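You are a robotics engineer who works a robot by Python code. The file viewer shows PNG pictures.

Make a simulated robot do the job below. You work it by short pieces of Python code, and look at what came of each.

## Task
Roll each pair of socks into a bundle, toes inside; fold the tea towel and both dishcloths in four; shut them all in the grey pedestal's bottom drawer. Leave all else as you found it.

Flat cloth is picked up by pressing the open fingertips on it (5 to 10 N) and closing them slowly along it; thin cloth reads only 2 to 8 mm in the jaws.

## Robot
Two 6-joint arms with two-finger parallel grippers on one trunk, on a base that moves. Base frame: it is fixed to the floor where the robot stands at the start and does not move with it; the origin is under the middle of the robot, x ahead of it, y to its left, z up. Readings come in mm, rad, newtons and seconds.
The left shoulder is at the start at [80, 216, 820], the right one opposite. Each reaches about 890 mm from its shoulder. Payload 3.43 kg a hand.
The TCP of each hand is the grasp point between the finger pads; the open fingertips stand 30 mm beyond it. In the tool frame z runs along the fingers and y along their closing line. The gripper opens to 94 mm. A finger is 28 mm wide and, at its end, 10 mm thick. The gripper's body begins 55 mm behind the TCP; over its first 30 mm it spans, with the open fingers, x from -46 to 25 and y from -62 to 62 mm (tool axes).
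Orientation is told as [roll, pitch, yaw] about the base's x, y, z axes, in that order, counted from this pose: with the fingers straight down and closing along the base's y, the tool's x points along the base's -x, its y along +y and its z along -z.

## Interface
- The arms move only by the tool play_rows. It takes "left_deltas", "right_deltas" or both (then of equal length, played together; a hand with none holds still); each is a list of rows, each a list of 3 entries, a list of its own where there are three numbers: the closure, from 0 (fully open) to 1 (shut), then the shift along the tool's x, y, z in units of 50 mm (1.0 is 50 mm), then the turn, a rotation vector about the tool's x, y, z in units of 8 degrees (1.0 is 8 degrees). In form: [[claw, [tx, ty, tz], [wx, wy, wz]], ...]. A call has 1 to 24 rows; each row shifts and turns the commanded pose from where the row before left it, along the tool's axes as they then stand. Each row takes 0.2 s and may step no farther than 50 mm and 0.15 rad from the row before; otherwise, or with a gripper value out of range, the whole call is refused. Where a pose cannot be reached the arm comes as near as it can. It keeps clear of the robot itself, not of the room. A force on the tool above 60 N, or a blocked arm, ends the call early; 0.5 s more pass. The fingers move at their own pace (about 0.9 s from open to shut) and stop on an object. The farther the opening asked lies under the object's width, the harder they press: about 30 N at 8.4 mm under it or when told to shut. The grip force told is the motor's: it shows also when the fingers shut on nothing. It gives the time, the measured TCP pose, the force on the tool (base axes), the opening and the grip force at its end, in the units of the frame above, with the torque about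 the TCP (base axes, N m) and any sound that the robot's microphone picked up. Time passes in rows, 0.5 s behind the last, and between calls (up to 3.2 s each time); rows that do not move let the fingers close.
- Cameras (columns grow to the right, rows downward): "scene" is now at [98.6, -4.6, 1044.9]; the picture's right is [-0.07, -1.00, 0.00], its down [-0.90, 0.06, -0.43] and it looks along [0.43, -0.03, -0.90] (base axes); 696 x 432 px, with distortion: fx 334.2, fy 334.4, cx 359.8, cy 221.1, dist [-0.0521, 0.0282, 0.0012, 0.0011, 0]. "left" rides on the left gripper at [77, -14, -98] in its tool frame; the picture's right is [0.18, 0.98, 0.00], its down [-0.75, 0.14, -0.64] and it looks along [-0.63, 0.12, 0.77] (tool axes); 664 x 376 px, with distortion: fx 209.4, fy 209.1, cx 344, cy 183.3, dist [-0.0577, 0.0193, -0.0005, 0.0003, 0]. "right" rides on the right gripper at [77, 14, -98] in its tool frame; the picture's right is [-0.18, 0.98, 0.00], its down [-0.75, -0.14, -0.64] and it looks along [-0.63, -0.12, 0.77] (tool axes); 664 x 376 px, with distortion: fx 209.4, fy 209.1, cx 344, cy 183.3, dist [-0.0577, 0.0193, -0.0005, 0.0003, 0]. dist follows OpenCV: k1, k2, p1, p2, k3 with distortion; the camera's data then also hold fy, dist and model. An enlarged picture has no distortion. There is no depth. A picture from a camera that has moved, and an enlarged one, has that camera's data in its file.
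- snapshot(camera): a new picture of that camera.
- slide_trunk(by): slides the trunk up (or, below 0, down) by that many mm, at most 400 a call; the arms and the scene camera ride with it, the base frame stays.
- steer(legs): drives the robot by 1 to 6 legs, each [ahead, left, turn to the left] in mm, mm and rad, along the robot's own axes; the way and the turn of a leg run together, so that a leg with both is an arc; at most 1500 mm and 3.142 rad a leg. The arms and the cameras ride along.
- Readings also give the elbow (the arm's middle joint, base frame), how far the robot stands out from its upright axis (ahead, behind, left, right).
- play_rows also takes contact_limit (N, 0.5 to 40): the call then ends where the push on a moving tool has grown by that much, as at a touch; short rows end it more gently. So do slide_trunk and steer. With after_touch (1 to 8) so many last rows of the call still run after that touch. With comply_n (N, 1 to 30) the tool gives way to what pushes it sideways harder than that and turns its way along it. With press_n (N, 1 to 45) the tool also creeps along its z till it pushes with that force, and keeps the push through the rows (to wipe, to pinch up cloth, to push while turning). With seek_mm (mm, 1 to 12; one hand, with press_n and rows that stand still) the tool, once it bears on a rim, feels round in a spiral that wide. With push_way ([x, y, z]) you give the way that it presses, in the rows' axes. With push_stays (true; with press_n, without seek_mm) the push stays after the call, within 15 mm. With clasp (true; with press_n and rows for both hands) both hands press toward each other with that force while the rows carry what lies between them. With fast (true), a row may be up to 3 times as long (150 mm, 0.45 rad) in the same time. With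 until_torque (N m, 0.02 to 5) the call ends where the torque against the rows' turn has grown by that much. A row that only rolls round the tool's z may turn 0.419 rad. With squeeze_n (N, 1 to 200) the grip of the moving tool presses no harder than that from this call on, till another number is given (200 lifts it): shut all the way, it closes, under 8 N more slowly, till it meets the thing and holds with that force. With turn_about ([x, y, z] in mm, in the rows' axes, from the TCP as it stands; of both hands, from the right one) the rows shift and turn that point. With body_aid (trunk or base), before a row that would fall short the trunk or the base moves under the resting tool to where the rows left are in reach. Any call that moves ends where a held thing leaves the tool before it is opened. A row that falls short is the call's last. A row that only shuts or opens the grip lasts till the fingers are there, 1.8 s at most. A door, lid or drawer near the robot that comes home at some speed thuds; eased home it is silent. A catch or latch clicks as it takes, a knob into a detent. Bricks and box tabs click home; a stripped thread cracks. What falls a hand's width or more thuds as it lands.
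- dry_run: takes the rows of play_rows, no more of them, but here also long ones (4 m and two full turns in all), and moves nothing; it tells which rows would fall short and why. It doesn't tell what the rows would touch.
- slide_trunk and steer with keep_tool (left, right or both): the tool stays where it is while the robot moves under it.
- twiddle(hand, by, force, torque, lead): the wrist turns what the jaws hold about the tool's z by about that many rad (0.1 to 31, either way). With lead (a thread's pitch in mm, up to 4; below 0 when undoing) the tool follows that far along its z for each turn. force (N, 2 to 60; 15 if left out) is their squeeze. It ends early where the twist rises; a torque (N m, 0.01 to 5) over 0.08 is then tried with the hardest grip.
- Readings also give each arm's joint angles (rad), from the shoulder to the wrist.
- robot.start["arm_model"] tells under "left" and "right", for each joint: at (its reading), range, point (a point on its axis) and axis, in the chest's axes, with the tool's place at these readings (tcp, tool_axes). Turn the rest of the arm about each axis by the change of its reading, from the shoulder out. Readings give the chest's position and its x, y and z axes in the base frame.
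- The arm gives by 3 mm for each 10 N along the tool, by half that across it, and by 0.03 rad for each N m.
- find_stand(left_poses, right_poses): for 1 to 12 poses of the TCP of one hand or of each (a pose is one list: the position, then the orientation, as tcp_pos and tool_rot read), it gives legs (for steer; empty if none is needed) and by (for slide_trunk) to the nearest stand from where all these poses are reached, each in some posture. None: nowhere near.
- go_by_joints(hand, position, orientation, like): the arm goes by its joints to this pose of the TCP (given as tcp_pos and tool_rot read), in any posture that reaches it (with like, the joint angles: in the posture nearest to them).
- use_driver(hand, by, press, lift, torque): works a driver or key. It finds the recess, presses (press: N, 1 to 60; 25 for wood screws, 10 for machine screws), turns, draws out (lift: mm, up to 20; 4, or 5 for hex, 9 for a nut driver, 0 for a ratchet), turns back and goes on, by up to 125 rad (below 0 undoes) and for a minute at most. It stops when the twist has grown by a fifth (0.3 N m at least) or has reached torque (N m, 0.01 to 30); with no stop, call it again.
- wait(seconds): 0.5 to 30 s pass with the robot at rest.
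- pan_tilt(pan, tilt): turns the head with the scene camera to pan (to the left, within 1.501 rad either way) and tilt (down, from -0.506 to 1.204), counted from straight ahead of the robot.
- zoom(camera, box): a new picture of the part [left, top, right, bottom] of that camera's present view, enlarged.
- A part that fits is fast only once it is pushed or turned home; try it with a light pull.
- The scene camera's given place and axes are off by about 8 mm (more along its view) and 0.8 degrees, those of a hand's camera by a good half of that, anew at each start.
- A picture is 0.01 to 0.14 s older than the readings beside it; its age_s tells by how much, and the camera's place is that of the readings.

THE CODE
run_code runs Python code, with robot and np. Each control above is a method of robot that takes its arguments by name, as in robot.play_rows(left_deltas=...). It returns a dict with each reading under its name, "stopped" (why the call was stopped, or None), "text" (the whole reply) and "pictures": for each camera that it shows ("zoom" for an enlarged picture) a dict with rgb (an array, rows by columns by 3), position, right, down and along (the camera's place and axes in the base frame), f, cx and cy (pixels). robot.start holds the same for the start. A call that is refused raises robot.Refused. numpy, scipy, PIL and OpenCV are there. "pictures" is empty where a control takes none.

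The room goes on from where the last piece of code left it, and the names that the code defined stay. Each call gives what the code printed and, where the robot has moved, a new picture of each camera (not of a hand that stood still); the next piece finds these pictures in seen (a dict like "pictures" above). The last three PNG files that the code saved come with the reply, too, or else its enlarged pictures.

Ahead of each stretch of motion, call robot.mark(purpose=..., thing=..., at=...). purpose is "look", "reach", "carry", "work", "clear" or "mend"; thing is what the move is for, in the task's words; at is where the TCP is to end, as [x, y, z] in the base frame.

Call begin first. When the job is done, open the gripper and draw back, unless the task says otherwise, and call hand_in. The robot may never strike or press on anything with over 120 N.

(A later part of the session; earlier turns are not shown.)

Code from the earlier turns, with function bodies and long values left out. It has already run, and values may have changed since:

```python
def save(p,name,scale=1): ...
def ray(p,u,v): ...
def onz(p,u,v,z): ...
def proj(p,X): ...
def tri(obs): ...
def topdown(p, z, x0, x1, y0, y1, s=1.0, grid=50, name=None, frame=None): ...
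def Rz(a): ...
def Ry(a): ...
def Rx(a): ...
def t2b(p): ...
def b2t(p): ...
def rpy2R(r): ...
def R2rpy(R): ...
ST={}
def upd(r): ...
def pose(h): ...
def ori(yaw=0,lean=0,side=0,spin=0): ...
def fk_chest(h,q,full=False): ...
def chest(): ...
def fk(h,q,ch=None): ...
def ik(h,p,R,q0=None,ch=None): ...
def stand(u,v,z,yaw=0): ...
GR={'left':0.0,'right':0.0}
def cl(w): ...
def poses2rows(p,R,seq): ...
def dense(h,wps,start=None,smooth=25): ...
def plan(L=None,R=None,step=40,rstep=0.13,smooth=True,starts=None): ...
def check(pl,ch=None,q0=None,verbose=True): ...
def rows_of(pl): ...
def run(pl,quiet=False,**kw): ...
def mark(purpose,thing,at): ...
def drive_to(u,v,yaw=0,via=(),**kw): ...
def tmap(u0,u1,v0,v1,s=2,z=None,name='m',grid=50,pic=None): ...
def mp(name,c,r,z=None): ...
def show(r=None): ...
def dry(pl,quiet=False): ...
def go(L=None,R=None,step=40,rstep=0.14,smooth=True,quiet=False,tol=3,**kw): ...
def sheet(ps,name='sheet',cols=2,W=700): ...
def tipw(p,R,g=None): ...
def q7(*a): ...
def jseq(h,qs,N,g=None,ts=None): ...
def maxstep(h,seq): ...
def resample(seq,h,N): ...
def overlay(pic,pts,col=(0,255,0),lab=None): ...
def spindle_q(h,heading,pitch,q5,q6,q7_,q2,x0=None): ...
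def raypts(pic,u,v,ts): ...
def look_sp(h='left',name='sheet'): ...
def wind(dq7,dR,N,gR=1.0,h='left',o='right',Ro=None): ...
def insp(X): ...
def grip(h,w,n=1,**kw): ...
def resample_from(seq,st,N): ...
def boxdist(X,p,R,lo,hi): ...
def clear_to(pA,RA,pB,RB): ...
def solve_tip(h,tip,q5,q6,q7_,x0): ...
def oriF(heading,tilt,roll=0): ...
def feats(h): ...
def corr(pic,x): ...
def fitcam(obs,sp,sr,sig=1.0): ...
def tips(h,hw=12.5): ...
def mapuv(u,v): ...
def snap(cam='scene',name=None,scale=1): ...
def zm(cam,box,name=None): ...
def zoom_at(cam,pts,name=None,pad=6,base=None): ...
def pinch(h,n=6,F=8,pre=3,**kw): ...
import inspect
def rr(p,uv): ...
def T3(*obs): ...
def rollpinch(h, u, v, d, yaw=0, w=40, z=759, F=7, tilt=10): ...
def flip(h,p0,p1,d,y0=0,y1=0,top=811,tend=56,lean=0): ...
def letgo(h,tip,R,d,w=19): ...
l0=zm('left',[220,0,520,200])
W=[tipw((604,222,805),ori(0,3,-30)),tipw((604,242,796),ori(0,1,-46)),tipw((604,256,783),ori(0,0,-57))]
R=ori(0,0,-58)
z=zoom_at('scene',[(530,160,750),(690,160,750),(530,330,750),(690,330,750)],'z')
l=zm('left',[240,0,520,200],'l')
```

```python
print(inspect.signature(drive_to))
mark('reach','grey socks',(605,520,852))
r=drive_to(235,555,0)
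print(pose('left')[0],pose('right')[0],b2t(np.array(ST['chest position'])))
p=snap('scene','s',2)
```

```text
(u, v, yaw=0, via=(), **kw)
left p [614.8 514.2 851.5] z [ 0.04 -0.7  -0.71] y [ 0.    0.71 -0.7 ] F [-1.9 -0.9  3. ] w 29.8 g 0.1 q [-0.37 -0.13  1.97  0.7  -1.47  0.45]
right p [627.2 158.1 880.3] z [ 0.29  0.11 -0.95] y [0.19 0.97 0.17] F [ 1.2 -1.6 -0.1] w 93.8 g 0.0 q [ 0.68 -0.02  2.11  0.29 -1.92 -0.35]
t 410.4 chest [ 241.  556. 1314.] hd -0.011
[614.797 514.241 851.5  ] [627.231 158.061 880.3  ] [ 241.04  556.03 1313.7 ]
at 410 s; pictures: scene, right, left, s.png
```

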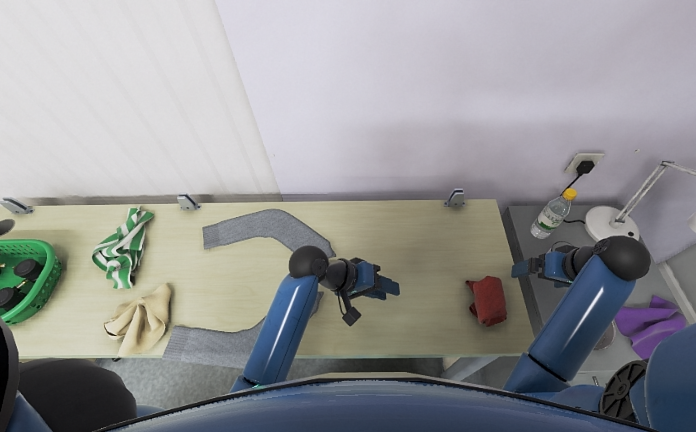

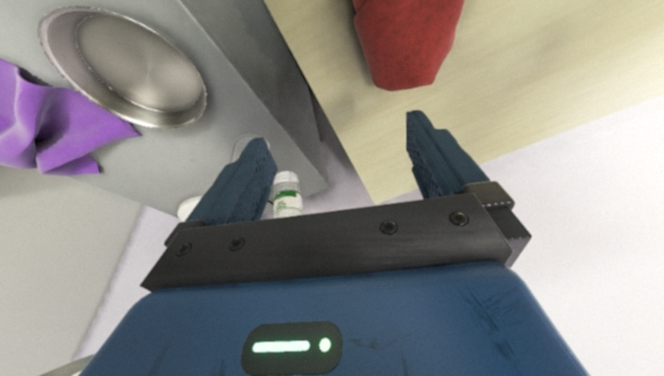

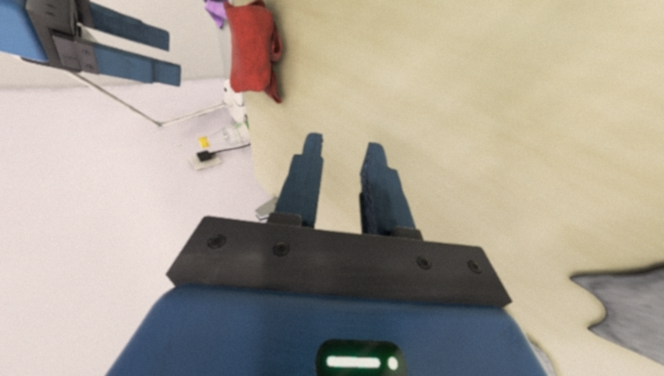

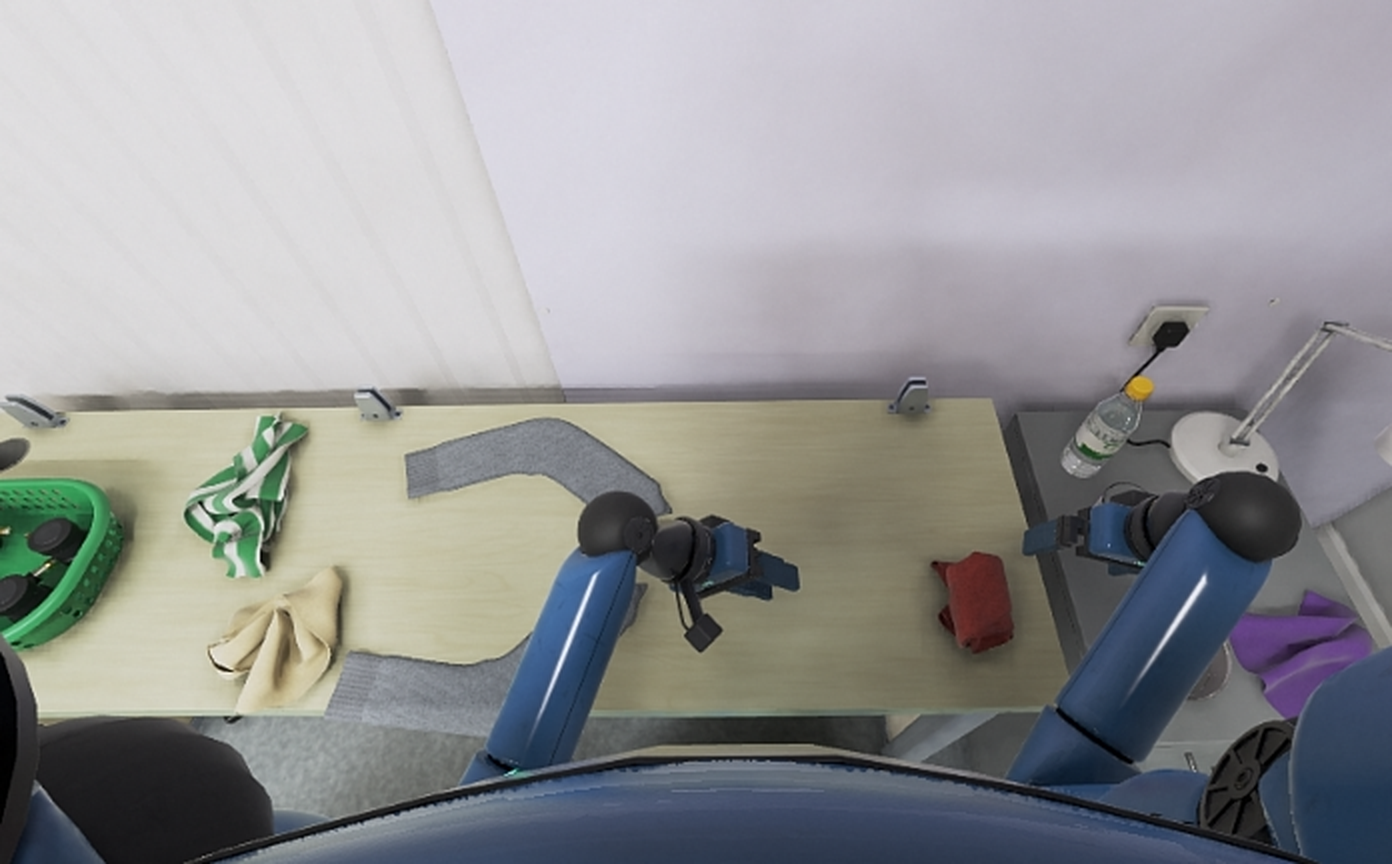

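```python
z=zoom_at('scene',[(470,600,750),(920,600,750),(470,1080,750),(920,1080,750)],'z')
tmap(460,940,580,1100,2.4,name='m',pic=z,grid=50)
```

```text
at 410 s; pictures: z.png, m.png
```

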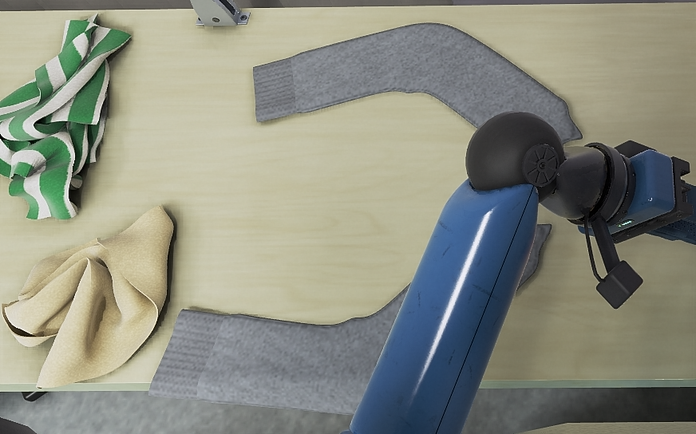

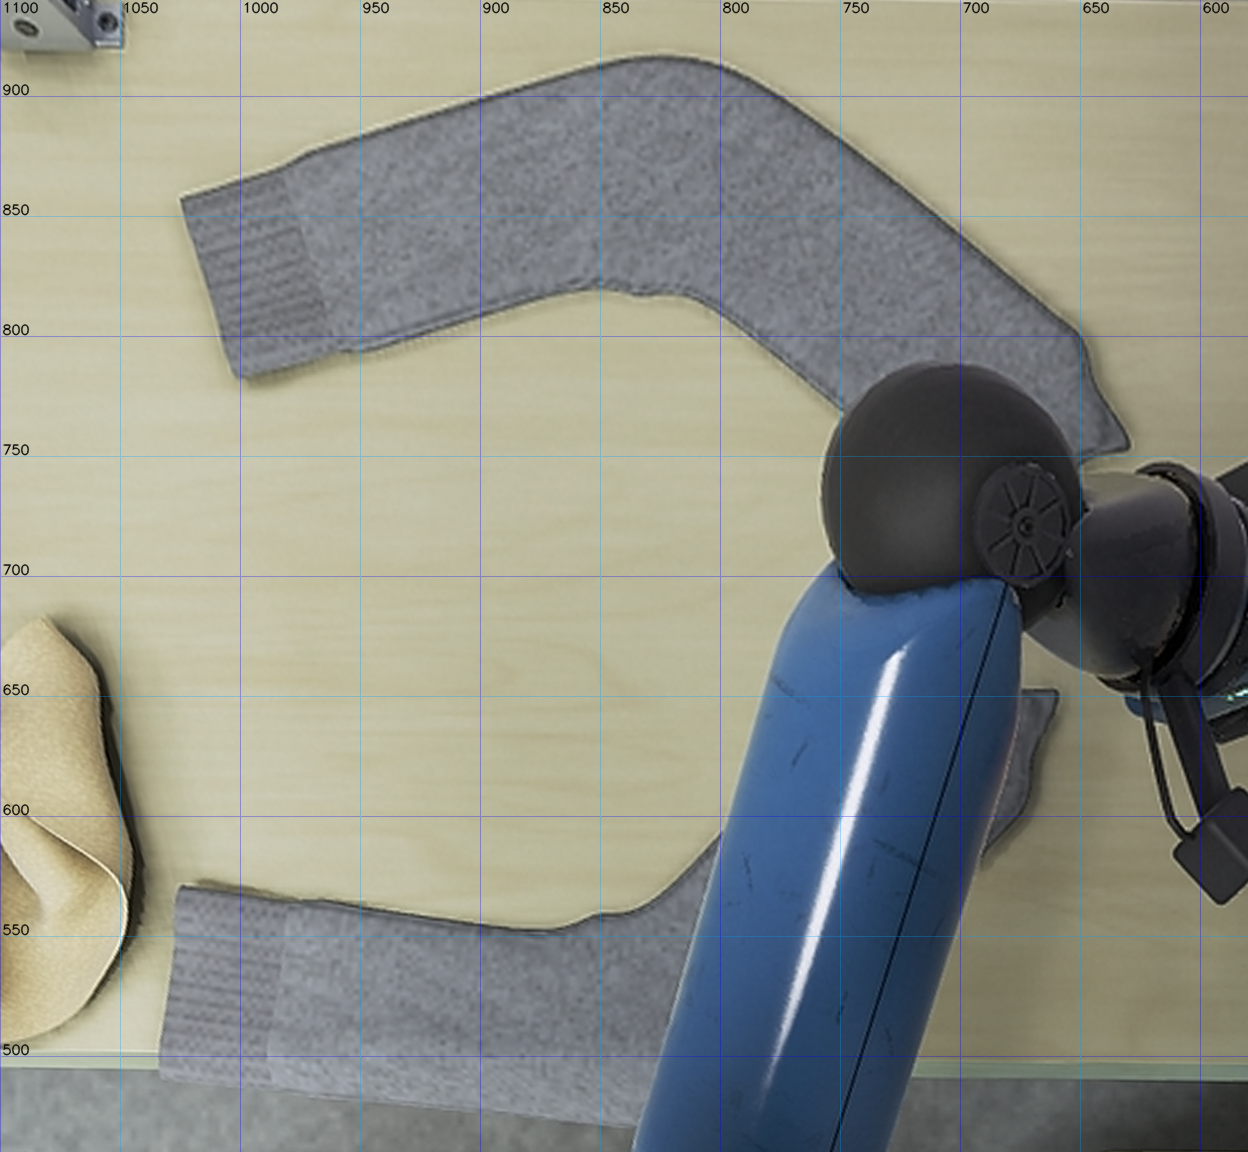

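```python
def mirror_map(a0,b0,a1,b1):
    a0,b0,a1,b1=map(lambda x:np.array(x,float),(a0,b0,a1,b1))
    e0=(b0-a0)/np.linalg.norm(b0-a0); n0=np.array([-e0[1],e0[0]])
    e1=(b1-a1)/np.linalg.norm(b1-a1); n1=np.array([-e1[1],e1[0]])
    m0=(a0+b0)/2; m1=(a1+b1)/2
    return lambda p:(m1+e1*((np.array(p)-m0)@e0)-n1*((np.array(p)-m0)@n0))
MM=mirror_map((571,1025),(680,692),(783,1001),(720,655))
n=np.array([.95,.31])
PL=np.array([551,1008.]); PR=np.array([657,703.])
print(MM(PL-16*n),MM(PR-16*n),MM((652,660)),MM((491,1033)))
def oL(t,y=-72): return ori(y,0,t)
def oR(t,y=108): return ori(y,0,-t)
WL=[tipw((610,640,860),ori(-15,8,-25),cl(32)),tipw((580,850,850),ori(-48,0,8),cl(32)),tipw((551,1008,800),oL(6),cl(32))]
WR=[tipw((650,300,865),ori(20,15,10),cl(70)),tipw((670,540,850),ori(70,5,-6),cl(45)),tipw((657,703,800),oR(6),cl(32))]
WL2=WL+[tipw((551,1008,753),oL(0)),tipw((590,1008,850),oL(25,-78)),tipw((680,1003,945),oL(50,-85)),tipw((905,995,945),oL(50,-90)),tipw((815,995,766),oL(50,-100))]
WR2=WR+[tipw((657,703,753),oR(0)),tipw((680,700,850),oR(25,102)),tipw((730,688,945),oR(50,95)),tipw((905,675,945),oR(50,90)),tipw((755,675,766),oR(50,80))]
pl=plan(WL2,WR2,step=60,rstep=0.25); check(pl)
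```

```text
[820.739 983.383] [757.143 666.813] [752.203 627.74 ] [ 861.056 1019.149]
left 22 rows; max err 13.5 at 4 min [-0.25 -0.25  1.41 -0.05 -2.01 -2.65] max [ 0.91  0.29  2.34  0.74 -1.03  0.32] end [ 0.69  0.14  1.41  0.74 -1.03 -2.65]
right 22 rows; max err 0.0 at 21 min [-0.96 -0.07  1.23 -0.84 -1.99 -1.07] max [ 0.54  0.48  2.2   0.32 -1.19 -0.24] end [-0.96  0.28  1.23 -0.84 -1.19 -0.24]
at 410 s; pictures: none, as the robot has not moved
```

```python
for hov,pin in [(oL(16),oL(0)),(oL(16),oL(3)),(ori(-72,-8,12),ori(-72,-6,0))]:
    WL=[tipw((610,640,860),ori(-15,14,-22),cl(32)),tipw((585,850,845),ori(-48,0,20),cl(32)),tipw((551,1008,795),hov,cl(32)),tipw((551,1008,753),pin)]
    WR=[tipw((650,300,865),ori(20,15,10),cl(70)),tipw((670,540,850),ori(70,8,-8),cl(45)),tipw((657,703,795),oR(6),cl(32)),tipw((657,703,753),oR(0))]
    pl=plan(WL,WR,step=45,rstep=0.14); check(pl); print(dry(pl,True)[:300])
```

```text
left 18 rows; max err 0.0 at 12 min [-0.31 -0.38  1.88 -0.19 -1.95 -2.11] max [ 0.9  -0.07  2.39  0.63 -1.58  0.38] end [ 0.81 -0.07  1.88 -0.   -1.81 -2.06]
right 18 rows; max err 0.0 at 15 min [-0.84 -0.08  1.26 -0.05 -2.01 -1.06] max [ 0.6   0.4   2.21  0.33 -1.66 -0.4 ] end [-0.83  0.4   1.26  0.   -1.66 -1.06]
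left hand would fall short: row 13, 14, 15, 16 (row 13: the arm would meet the robot's body; short by 16.0 mm and 0.035 rad; another posture of the arm reaches the last pose; with body_aid the robot looks for a place from which the rows are in reach)
left 18 rows; max err 0.0 at 12 min [-0.31 -0.38  1.91 -0.18 -1.95 -2.11] max [ 0.88 -0.1   2.39  0.63 -1.58  0.38] end [ 0.83 -0.1   1.91  0.03 -1.76 -2.07]
right 18 rows; max err 0.0 at 17 min [-0.84 -0.08  1.26 -0.05 -2.01 -1.06] max [ 0.6   0.4   2.21  0.33 -1.66 -0.4 ] end [-0.83  0.4   1.26  0.   -1.66 -1.06]
left hand would fall short: row 13, 14, 15, 16, 17 (row 13: the arm would meet the robot's body; short by 6.0 mm and 0.017 rad; another posture of the arm reaches the last pose; with body_aid the robot looks for a place from which the rows are in reach)
left 17 rows; max err 0.0 at 11 min [-0.31 -0.38  1.9  -0.18 -1.95 -2.02] max [ 0.77 -0.1   2.39  0.63 -1.58  0.38] end [ 0.74 -0.1   1.9  -0.1  -1.76 -2.01]
right 17 rows; max err 0.0 at 16 min [-0.84 -0.08  1.26 -0.05 -2.   -1.06] max [ 0.6   0.4   2.21  0.32 -1.66 -0.4 ] end [-0.83  0.4   1.26  0.   -1.66 -1.06]
left hand would fall short: row 13, 14, 15 (row 13: the arm would meet the robot's body; short by 4.0 mm and 0.017 rad; another posture of the arm reaches the last pose; with body_aid the robot looks for a place from which the rows are in reach)
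at 410 s; pictures: scene
```

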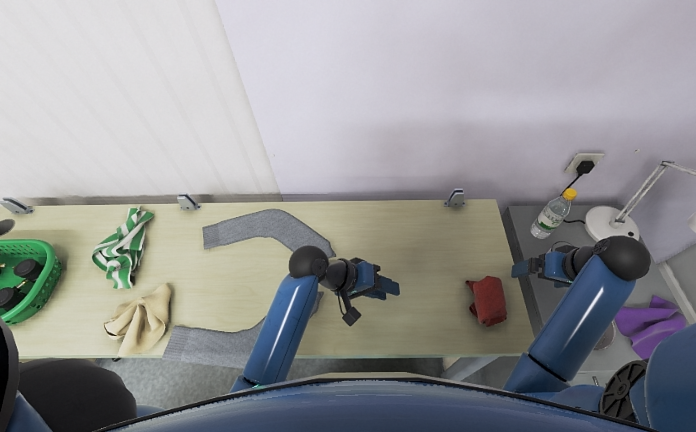

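```python
WL=[tipw((640,640,845),ori(-15,8,-20),cl(32)),tipw((635,850,812),ori(-48,-2,8),cl(32)),tipw((585,985,790),ori(-68,-3,5),cl(32)),tipw((553,1008,775),ori(-72,-2,1),cl(32))]
WR=[tipw((650,300,865),ori(20,15,10),cl(70)),tipw((680,520,835),ori(70,8,-8),cl(45)),tipw((668,670,800),oR(5,102),cl(32)),tipw((657,703,778),oR(1),cl(32))]
pl=plan(WL,WR,step=40,rstep=0.14); check(pl); print(dry(pl,True)[:300])
WL2=WL+[tipw((551,1008,753),oL(0)),tipw((580,1008,785),oL(6,-74)),tipw((650,1008,860),oL(24,-78)),tipw((750,1003,945),oL(45,-85)),tipw((905,995,945),oL(50,-90)),tipw((821,983,766),oL(50,-100))]
WR2=WR+[tipw((657,703,753),oR(0)),tipw((680,700,785),oR(6,106)),tipw((730,695,860),oR(24,102)),tipw((790,684,945),oR(45,95)),tipw((905,675,945),oR(50,90)),tipw((757,667,766),oR(50,80))]
pl=plan(WL2,WR2,step=70,rstep=0.3); check(pl)
```

```text
left 16 rows; max err 0.9 at 6 min [-0.3  -0.13  1.95 -0.1  -2.01 -2.05] max [ 0.79 -0.07  2.12  0.63 -1.61  0.38] end [ 0.79 -0.08  1.95 -0.02 -1.84 -2.05]
right 16 rows; max err 0.0 at 15 min [-0.83 -0.07  1.35 -0.05 -2.   -1.06] max [ 0.6   0.39  2.2   0.33 -1.73 -0.4 ] end [-0.83  0.39  1.35 -0.01 -1.73 -1.06]
every row is in reach
left 18 rows; max err 0.0 at 6 min [-0.25 -0.14  1.42 -0.08 -2.01 -2.62] max [ 0.78  0.29  2.13  0.73 -1.01  0.29] end [ 0.66  0.14  1.42  0.73 -1.01 -2.62]
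right 18 rows; max err 0.0 at 17 min [-0.95 -0.07  1.25 -0.84 -2.   -1.06] max [ 0.52  0.46  2.19  0.33 -1.19 -0.26] end [-0.95  0.26  1.25 -0.84 -1.19 -0.26]
at 410 s; pictures: scene
```

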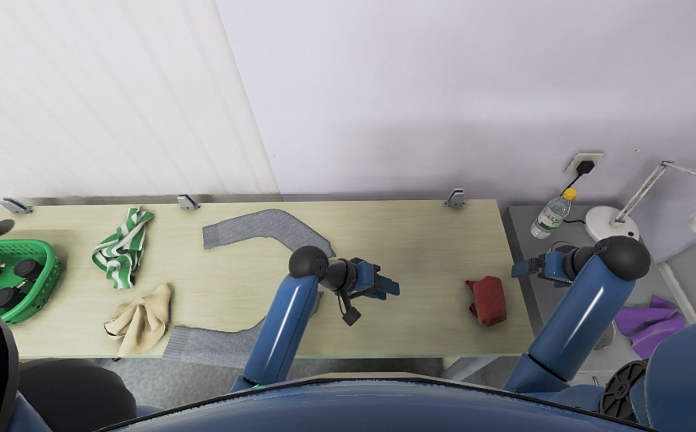

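```python
mark('reach','grey socks',(553,1008,805))
r=go(WL,WR,step=40)
l=snap('left'); rr=snap('right')
tmap(470,650,930,1090,4,name='ml',pic=zoom_at('left',[(480,940,750),(640,940,750),(480,1060,750),(640,1060,750)]),grid=20)
tmap(560,760,620,800,4,name='mr',pic=zoom_at('right',[(580,640,750),(760,640,750),(580,790,750),(760,790,750)]),grid=20)
```

```text
left p [ 552.6 1007.   805. ] z [ 0.01  0.04 -1.  ] y [0.95 0.31 0.02] F [0.8 0.6 0.4] w 32.9 g 0.0 q [ 0.79 -0.08  1.96 -0.02 -1.84 -2.04]
right p [657.3 703.4 808.1] z [ 0.02  0.01 -1.  ] y [-0.95 -0.31 -0.02] F [-0.3  1.9 -0.5] w 31.8 g 0.0 q [-0.83  0.39  1.35 -0.01 -1.73 -1.06]
t 414.6 chest [ 241.  556. 1314.] hd -0.011
at 415 s; pictures: scene, right, left, ml.png, mr.png
```

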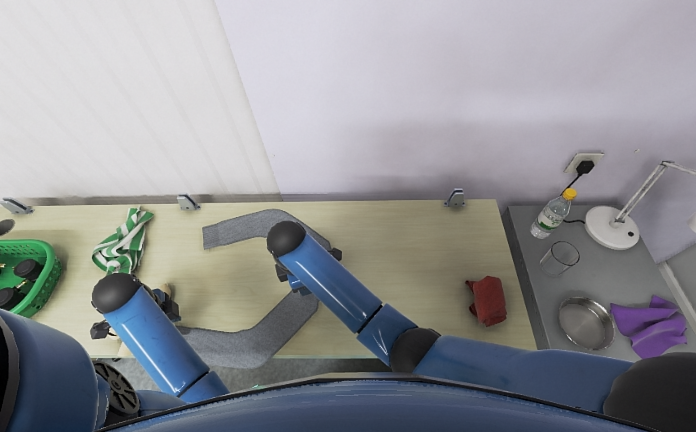

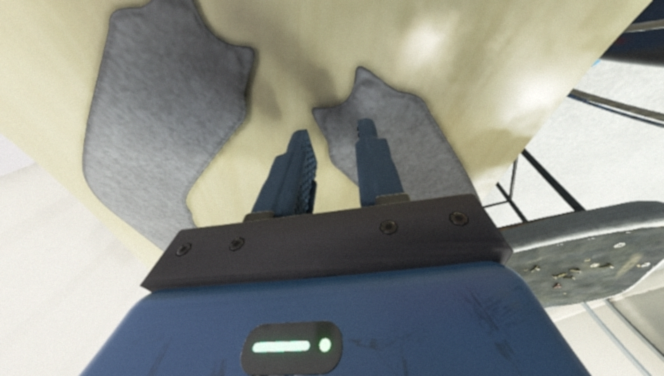

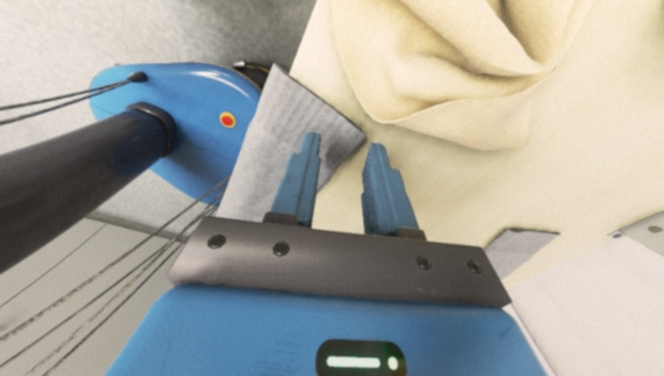

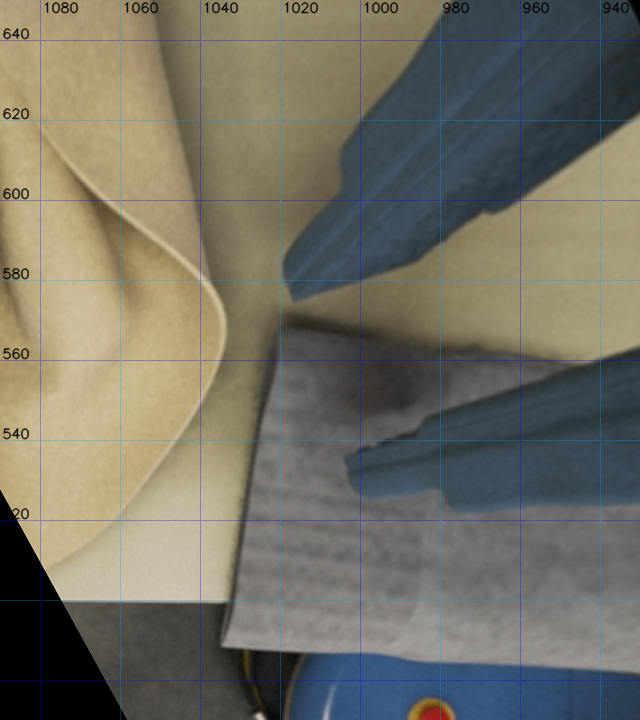

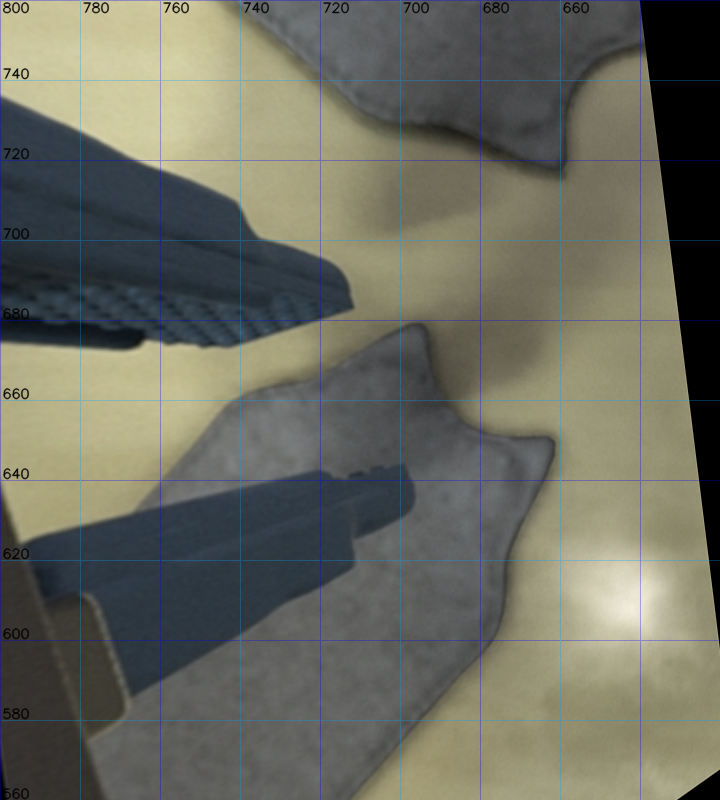

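```python
def pinch2(n=5,F=8,pre=3,**kw):
    rows={}
    for h in ('left','right'):
        g0=GR[h]; Z=[[0,0,0],[0,0,0]]
        rows[h+'_deltas']=[[g0]+Z]*pre+[[float(g0+(1-g0)*(i+1)/n)]+Z for i in range(n)]+[[1.0]+Z]
    r=upd(robot.play_rows(**rows,press_n=F,**kw))
    for h in ('left','right'):
        GR[h]=1.0
        print('pinch',h,pose(h)[0].round(1),'w',ST[h+'_grip_width'],'g',ST[h+'_finger_force'],'F',b2t(ST[h+'_ft_force']).round(1))
    print(r.get('stopped') or '')
    return ST['left_grip_width']>1 and ST['right_grip_width']>1
PL=np.array([548,1003.]); PR=np.array([650,709.])
r=go([tipw((*PL,754),oL(0),cl(32))],[tipw((*PR,754),oR(0),cl(32))],step=12,quiet=True)
mark('work','grey socks',(548,1003,783))
ok=pinch2()
sheet([zm('left',[220,20,460,200]),zm('right',[220,20,460,200])],'l')
```

```text
pinch left [ 548.1 1002.8  782.4] w 3.4 g 29.9 F [0.4 0.5 7.9]
pinch right [649.4 708.6 782.2] w 3.4 g 30.6 F [-1.1  3.3  6.6]

cell 664 377 [(664, 377), (664, 377)]
at 419 s; pictures: scene, right, left, l.png
```

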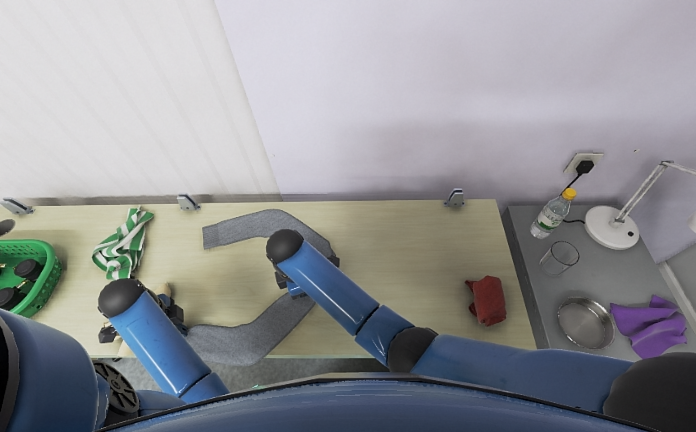

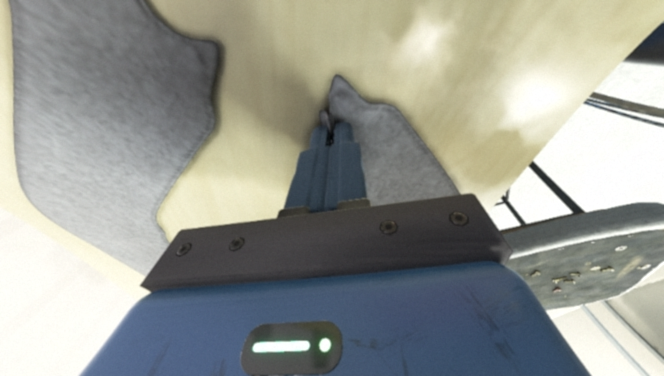

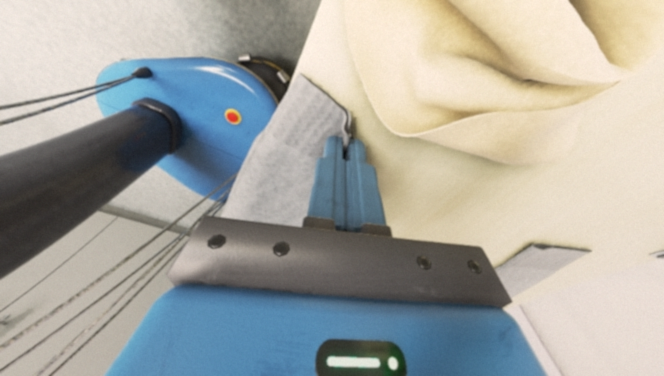

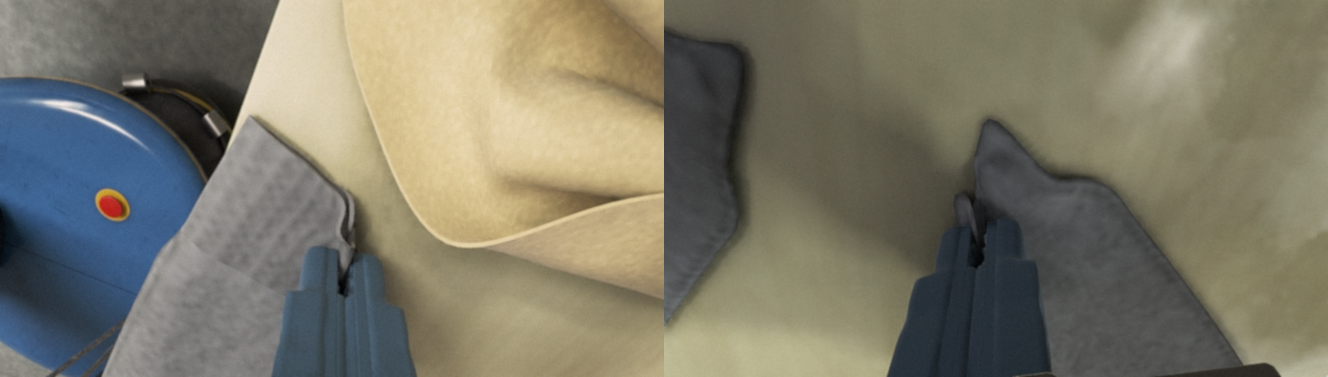

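```python
MM=mirror_map((568,1020),(679,696),(781,998),(718,658))
FL=MM(PL-16*n); FR=MM(PR-16*n); print(FL,FR,np.linalg.norm(FL-FR))
def pair(c,ang,d,z):
    e=np.array([-np.sin(np.radians(ang)),np.cos(np.radians(ang))]); c=np.array(c,float)
    return (*(c+e*d/2),z),(*(c-e*d/2),z)
WL=[];WR=[]
for c,ang,zz,t in [((626,856),17,788,6),((690,850),12,865,24),((780,840),6,945,45),((890,832),0,945,50)]:
    a,b=pair(c,ang,307,zz); WL.append(tipw(a,oL(t,-90+ang))); WR.append(tipw(b,oR(t,90+ang)))
mark('carry','grey socks',(867,985,964))
r=go(WL,WR,step=28)
z=zoom_at('scene',[(700,600,750),(940,600,750),(700,1060,750),(940,1060,750),(900,680,980),(900,1000,980)],'z')
sheet([snap('left'),snap('right')],'l')
```

```text
[818.734 979.804] [760.849 674.044] 311.1912595173586
left p [866.9 986.  962.1] z [ 0.77 -0.   -0.64] y [0.64 0.01 0.77] F [-1.6 -1.1  1.1] w 3.4 g 30.0 q [ 0.52  0.31  1.74  0.4  -1.27 -2.03]
right p [867.  678.  960.8] z [ 0.77 -0.   -0.64] y [-0.64 -0.   -0.77] F [-1.4 -2.2 -0.3] w 3.1 g 30.2 q [-0.72  0.5   1.43 -0.56 -1.25 -0.87]
t 422.3 chest [ 241.  556. 1314.] hd -0.011
cell 664 376 [(664, 376), (664, 376)]
at 423 s; pictures: scene, right, left, z.png, l.png
```

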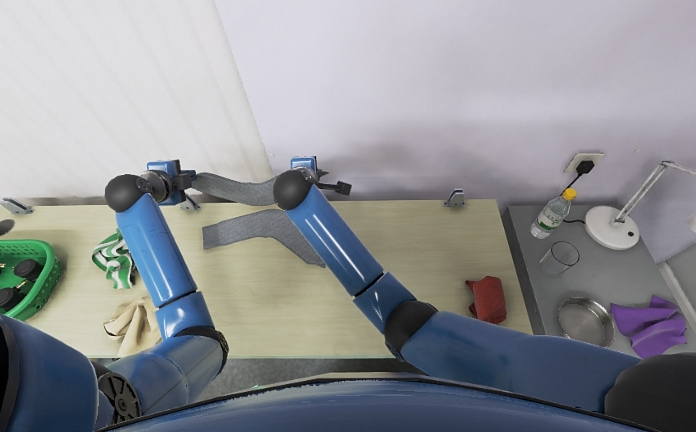

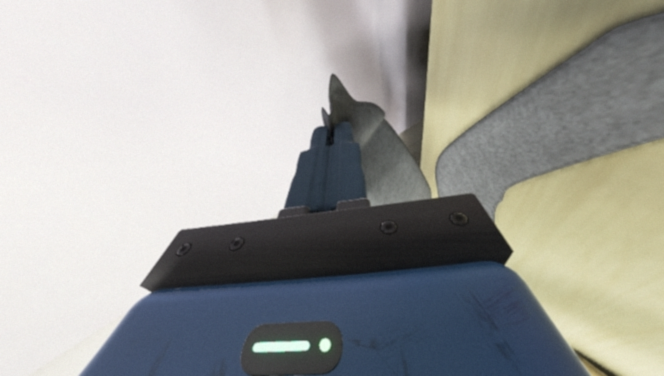

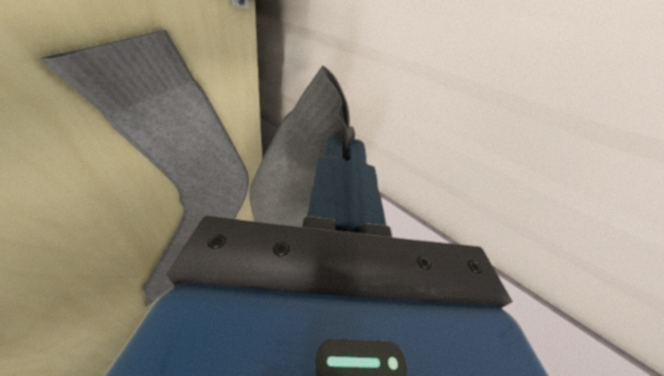

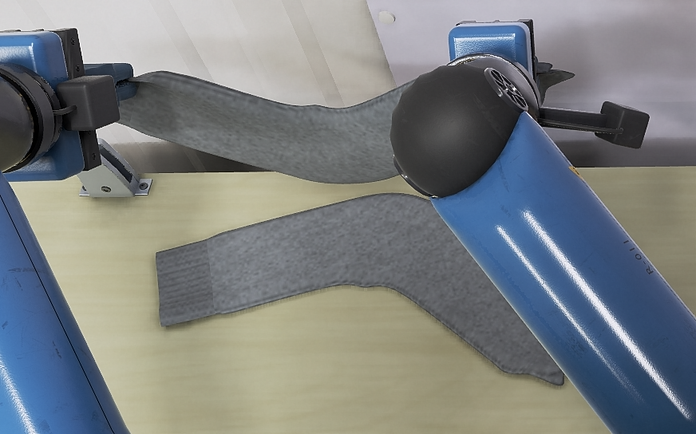

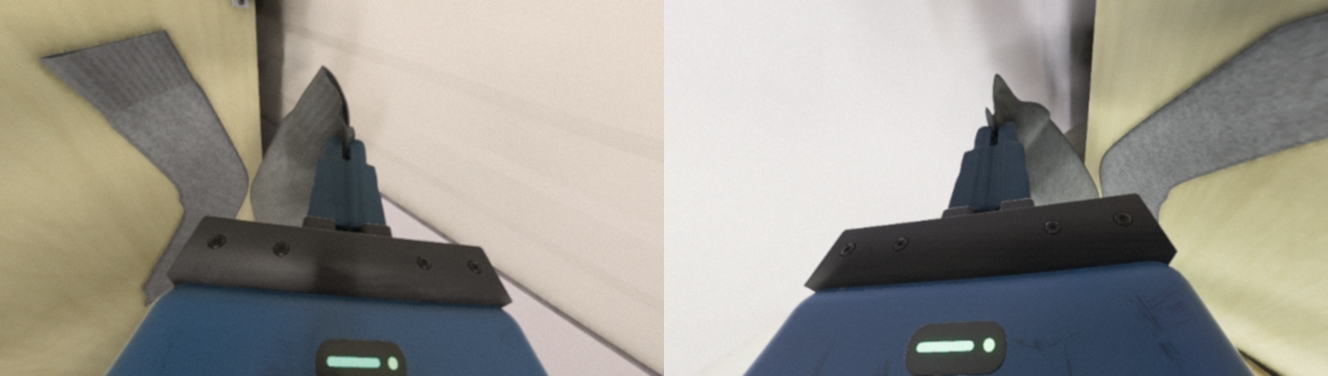

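```python
l=snap('left'); rr=snap('right'); z=zoom_at('scene',[(700,600,750),(940,600,750),(700,1060,750),(940,1060,750),(900,680,980),(900,1000,980)],'z')
X=T3((z,345,183),(l,251,190)); print(X,b2t(X[0]))
X=T3((z,345,183),(rr,432,197)); print(X,b2t(X[0]))
for zz in (790,810,830,850): print(zz,b2t(onz(z,345,183,zz)))
sheet([zm('left',[200,40,400,230]),zm('right',[290,40,490,230])],'l')
```

```text
(array([725.881, 993.798, 800.932]), [0.9, 0.9]) [892.072 847.788 800.932]
(array([731.131, 998.512, 790.903]), [0.2, 0.2]) [898.082 851.486 790.903]
790 [898.985 851.925 790.   ]
810 [884.27  844.221 810.   ]
830 [869.555 836.517 830.   ]
850 [854.84  828.812 850.   ]
cell 664 377 [(664, 377), (664, 377)]
at 426 s; pictures: z.png, l.png
```

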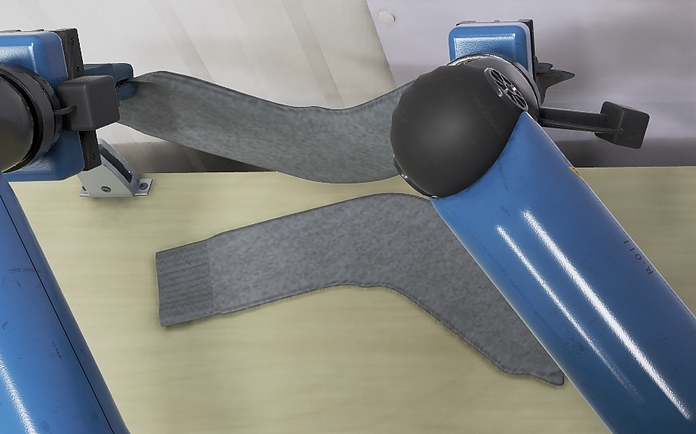

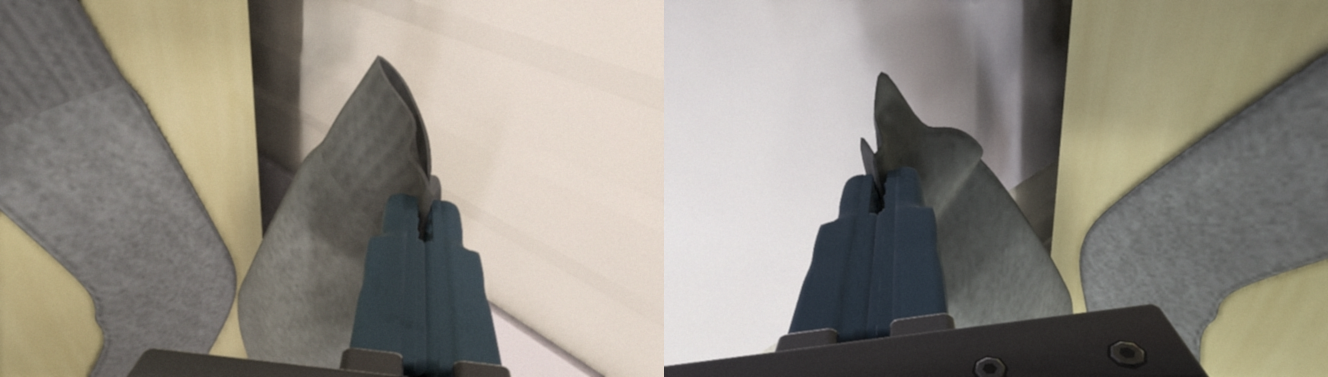

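```python
WL=[];WR=[]
cF=(FL+FR)/2; aF=-np.degrees(np.arctan2(FL[0]-FR[0],FL[1]-FR[1])); print(cF,aF)
for c,ang,zz,t,d in [((908,812),-1,922,50,307),((906,806),-2,901,50,307),((872,811),-6,874,50,308),((828,820),-9,824,52,309),((cF[0]+6,cF[1]-1),aF,780,53,310),(cF,aF,768,53,310)]:
    a,b=pair(c,ang,d,zz); WL.append(tipw(a,oL(t,-90+ang))); WR.append(tipw(b,oR(t,90+ang)))
mark('carry','grey socks',(795,984,786))
r=go(WL,WR,step=17)
z=zoom_at('scene',[(700,600,750),(940,600,750),(700,1060,750),(940,1060,750)],'z')
tmap(680,940,600,1060,2.6,name='m',pic=z,grid=50)
sheet([snap('left'),snap('right')],'l')
```

```text
[789.791 826.924] -10.72007445428946
left p [795.3 984.2 785.4] z [ 0.78 -0.14 -0.6 ] y [ 0.59 -0.11  0.8 ] F [-0.9  0.8 -0.2] w 3.4 g 30.4 q [ 0.67  0.12  1.42  0.8  -0.99 -2.69]
right p [737.6 680.1 785.6] z [ 0.78 -0.14 -0.61] y [-0.6   0.12 -0.79] F [ 0.4 -2.2  0.7] w 3.1 g 30.6 q [-0.97  0.29  1.19 -0.9  -1.18 -0.18]
t 429.9 chest [ 241.  556. 1314.] hd -0.011
cell 664 376 [(664, 376), (664, 376)]
at 431 s; pictures: scene, right, left, z.png, m.png, l.png
```

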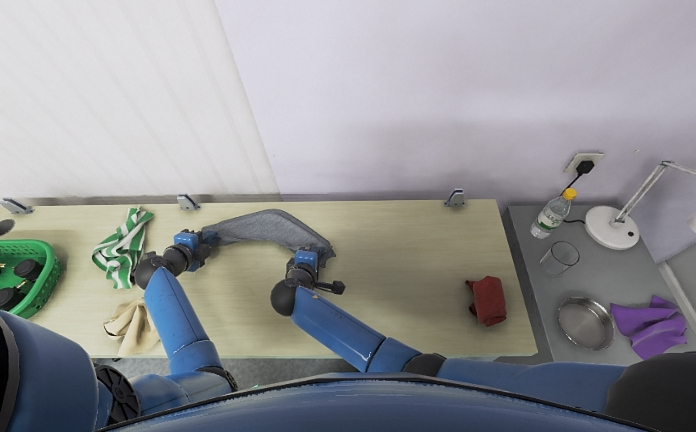

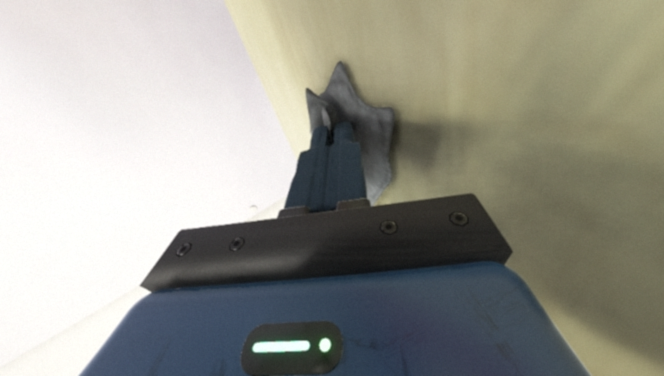

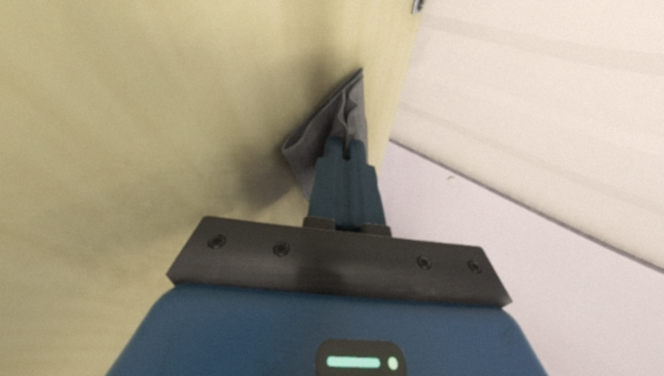

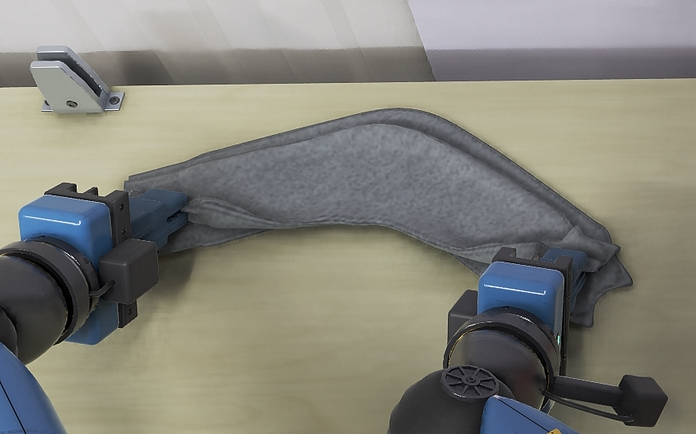

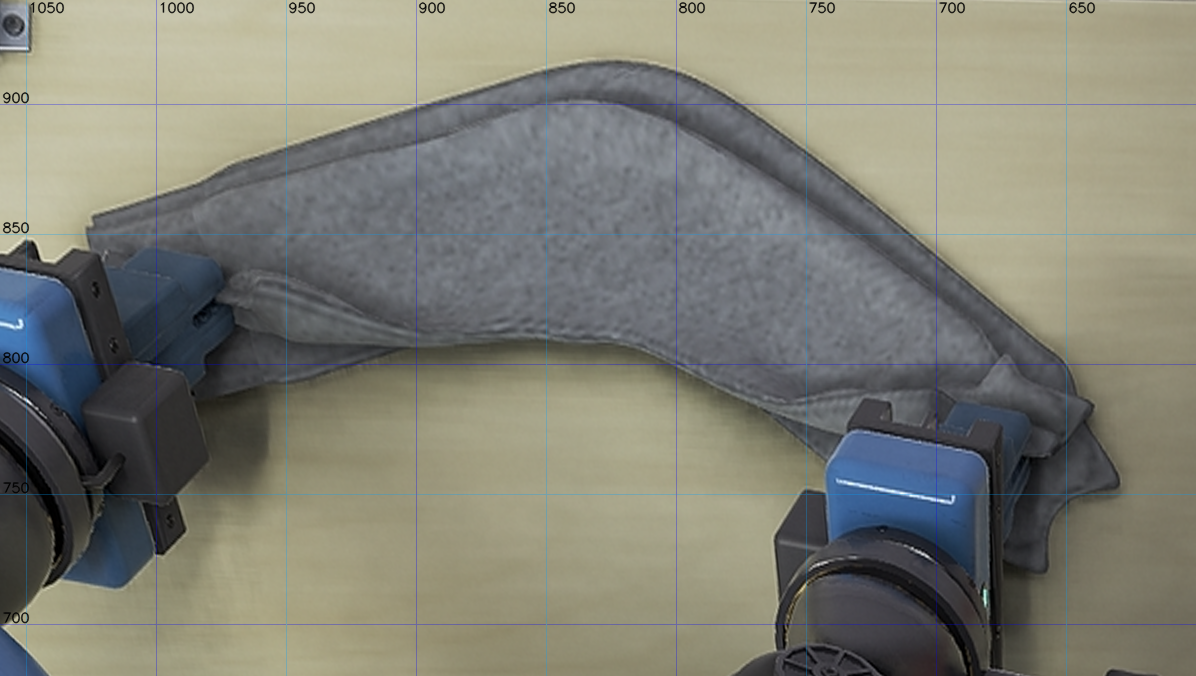

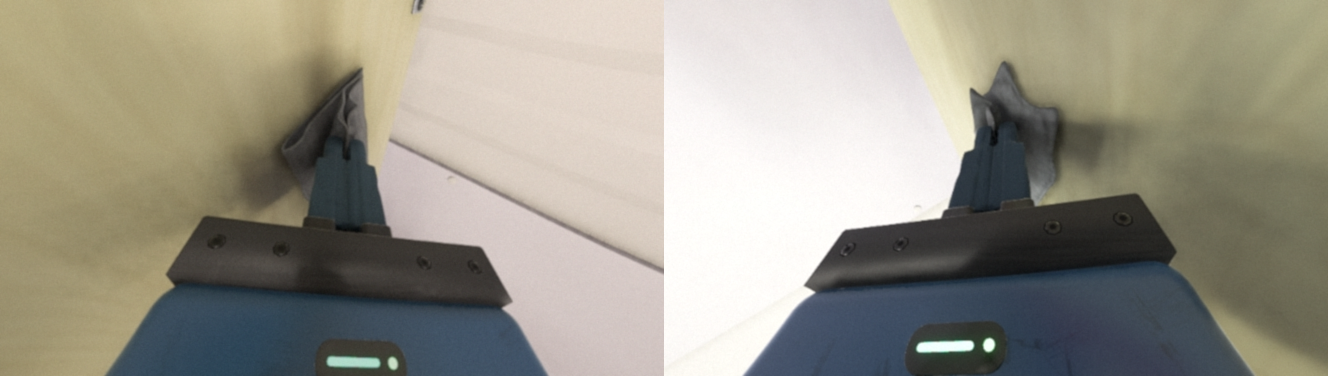

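```python
RL=oL(53,-90+aF); RR=oR(53,90+aF)
a=np.array([*FL,768.]); b=np.array([*FR,768.])+[-6,-5,0]; back=np.array([-.98,.19,0])
mark('clear','grey socks',(775,988,800))
r=go([tipw(a,RL,1.0),tipw(a+[0,0,1],RL,cl(11)),tipw(a+[0,0,3],RL,cl(17)),tipw(a+back*3+[0,0,4],RL,cl(17))],
     [tipw(b,RR,1.0),tipw(b+[0,0,1],RR,cl(11)),tipw(b+[0,0,3],RR,cl(17)),tipw(b+back*3+[0,0,4],RR,cl(17))],step=10,quiet=True,smooth=False)
mark('reach','grey socks',(752,668,850))
WL=[tipw(a+back*30+[0,0,14],RL,cl(17)),tipw(a+back*50+[0,-10,55],oL(40,-92),cl(25)),tipw((755,830,840),oL(15,-62),cl(36)),tipw((752,668,815),ori(-36,0,0),cl(44))]
WR=[tipw(b+back*30+[0,0,14],RR,cl(17)),tipw(b+back*50+[0,-25,55],oR(40,72),cl(25)),tipw((690,450,850),ori(45,10,-12),cl(40)),tipw((690,200,865),ori(10,18,0),cl(44))]
r=go(WL,WR,step=36)
l=zm('left',[200,20,500,220],'l')
tmap(690,850,600,760,5,z=756,name='m',pic=l,grid=20)
z=zoom_at('scene',[(700,600,750),(940,600,750),(700,1060,750),(940,1060,750)],'z')
```

```text
left 16 rows; max err 0.0 at 1 min [-0.23  0.01  1.56 -0.11 -1.93 -2.62] max [ 0.71  0.27  1.95  0.75 -1.08 -0.39] end [-0.23  0.27  1.66 -0.   -1.93 -0.39]
right 16 rows; max err 0.0 at 1 min [-1.02 -0.06  1.36 -0.87 -1.87 -0.56] max [ 0.46  0.22  2.18  0.2  -1.3  -0.23] end [ 0.46  0.03  2.1   0.2  -1.87 -0.56]
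Traceback (most recent call last):
  File "code148", line 9, in <module>
    r=go(WL,WR,step=36)
  File "code17", line 14, in go
    check(pl); raise RuntimeError(t)
               ^^^^^^^^^^^^^^^^^^^^^
RuntimeError: right hand would fall short: row 1 (row 1: the arm would meet the robot's body; short by 22.0 mm and 0.017 rad; another posture of the arm reaches the last pose; with body_aid the robot looks for a place from which the rows are in reach)
at 433 s; pictures: scene, right, left
```

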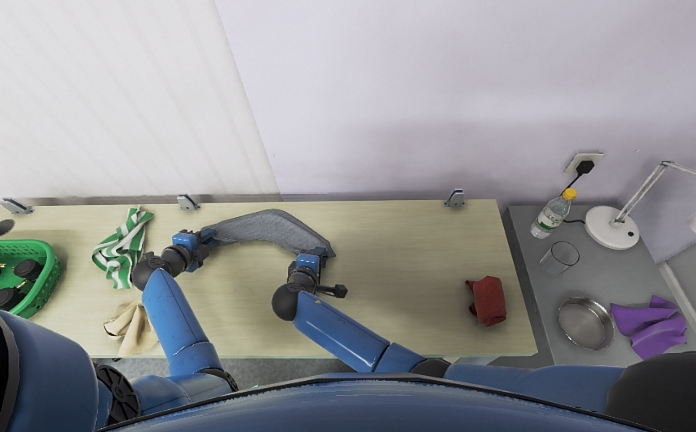

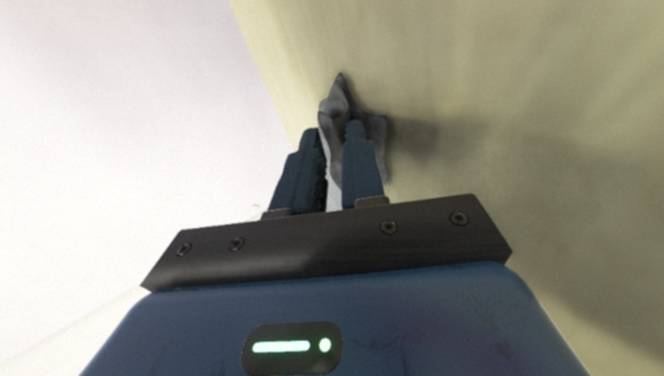

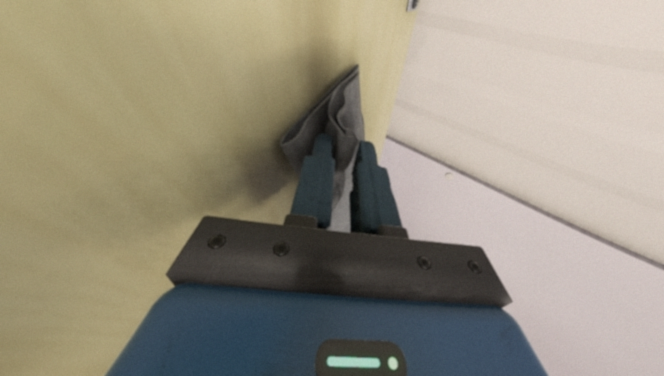

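```python
WR=[tipw(b+back*28+[0,-4,14],oR(42,74),cl(17)),tipw(b+back*42+[0,-30,55],oR(26,66),cl(25)),tipw((690,450,850),ori(40,12,-10),cl(40)),tipw((690,200,865),ori(10,18,0),cl(44))]
r=go(WL,WR,step=36)
l=zm('left',[200,20,500,220],'l')
tmap(690,850,600,760,5,z=756,name='m',pic=l,grid=20)
z=zoom_at('scene',[(700,600,750),(940,600,750),(700,1060,750),(940,1060,750)],'z')
```

```text
left p [750.9 668.7 846.3] z [-0. -0. -1.] y [ 0.59  0.81 -0.  ] F [-0.2  2.  -1.3] w 43.6 g 0.0 q [-0.22  0.26  1.67  0.   -1.94 -0.4 ]
right p [678.4 199.1 895.1] z [ 0.31  0.05 -0.95] y [-0.17  0.99 -0.  ] F [ 0.4 -2.   0. ] w 44.2 g 0.1 q [ 0.46  0.02  2.11  0.19 -1.87 -0.56]
t 437.3 chest [ 241.  556. 1314.] hd -0.011
at 437 s; pictures: scene, right, left, l.png, m.png, z.png
```

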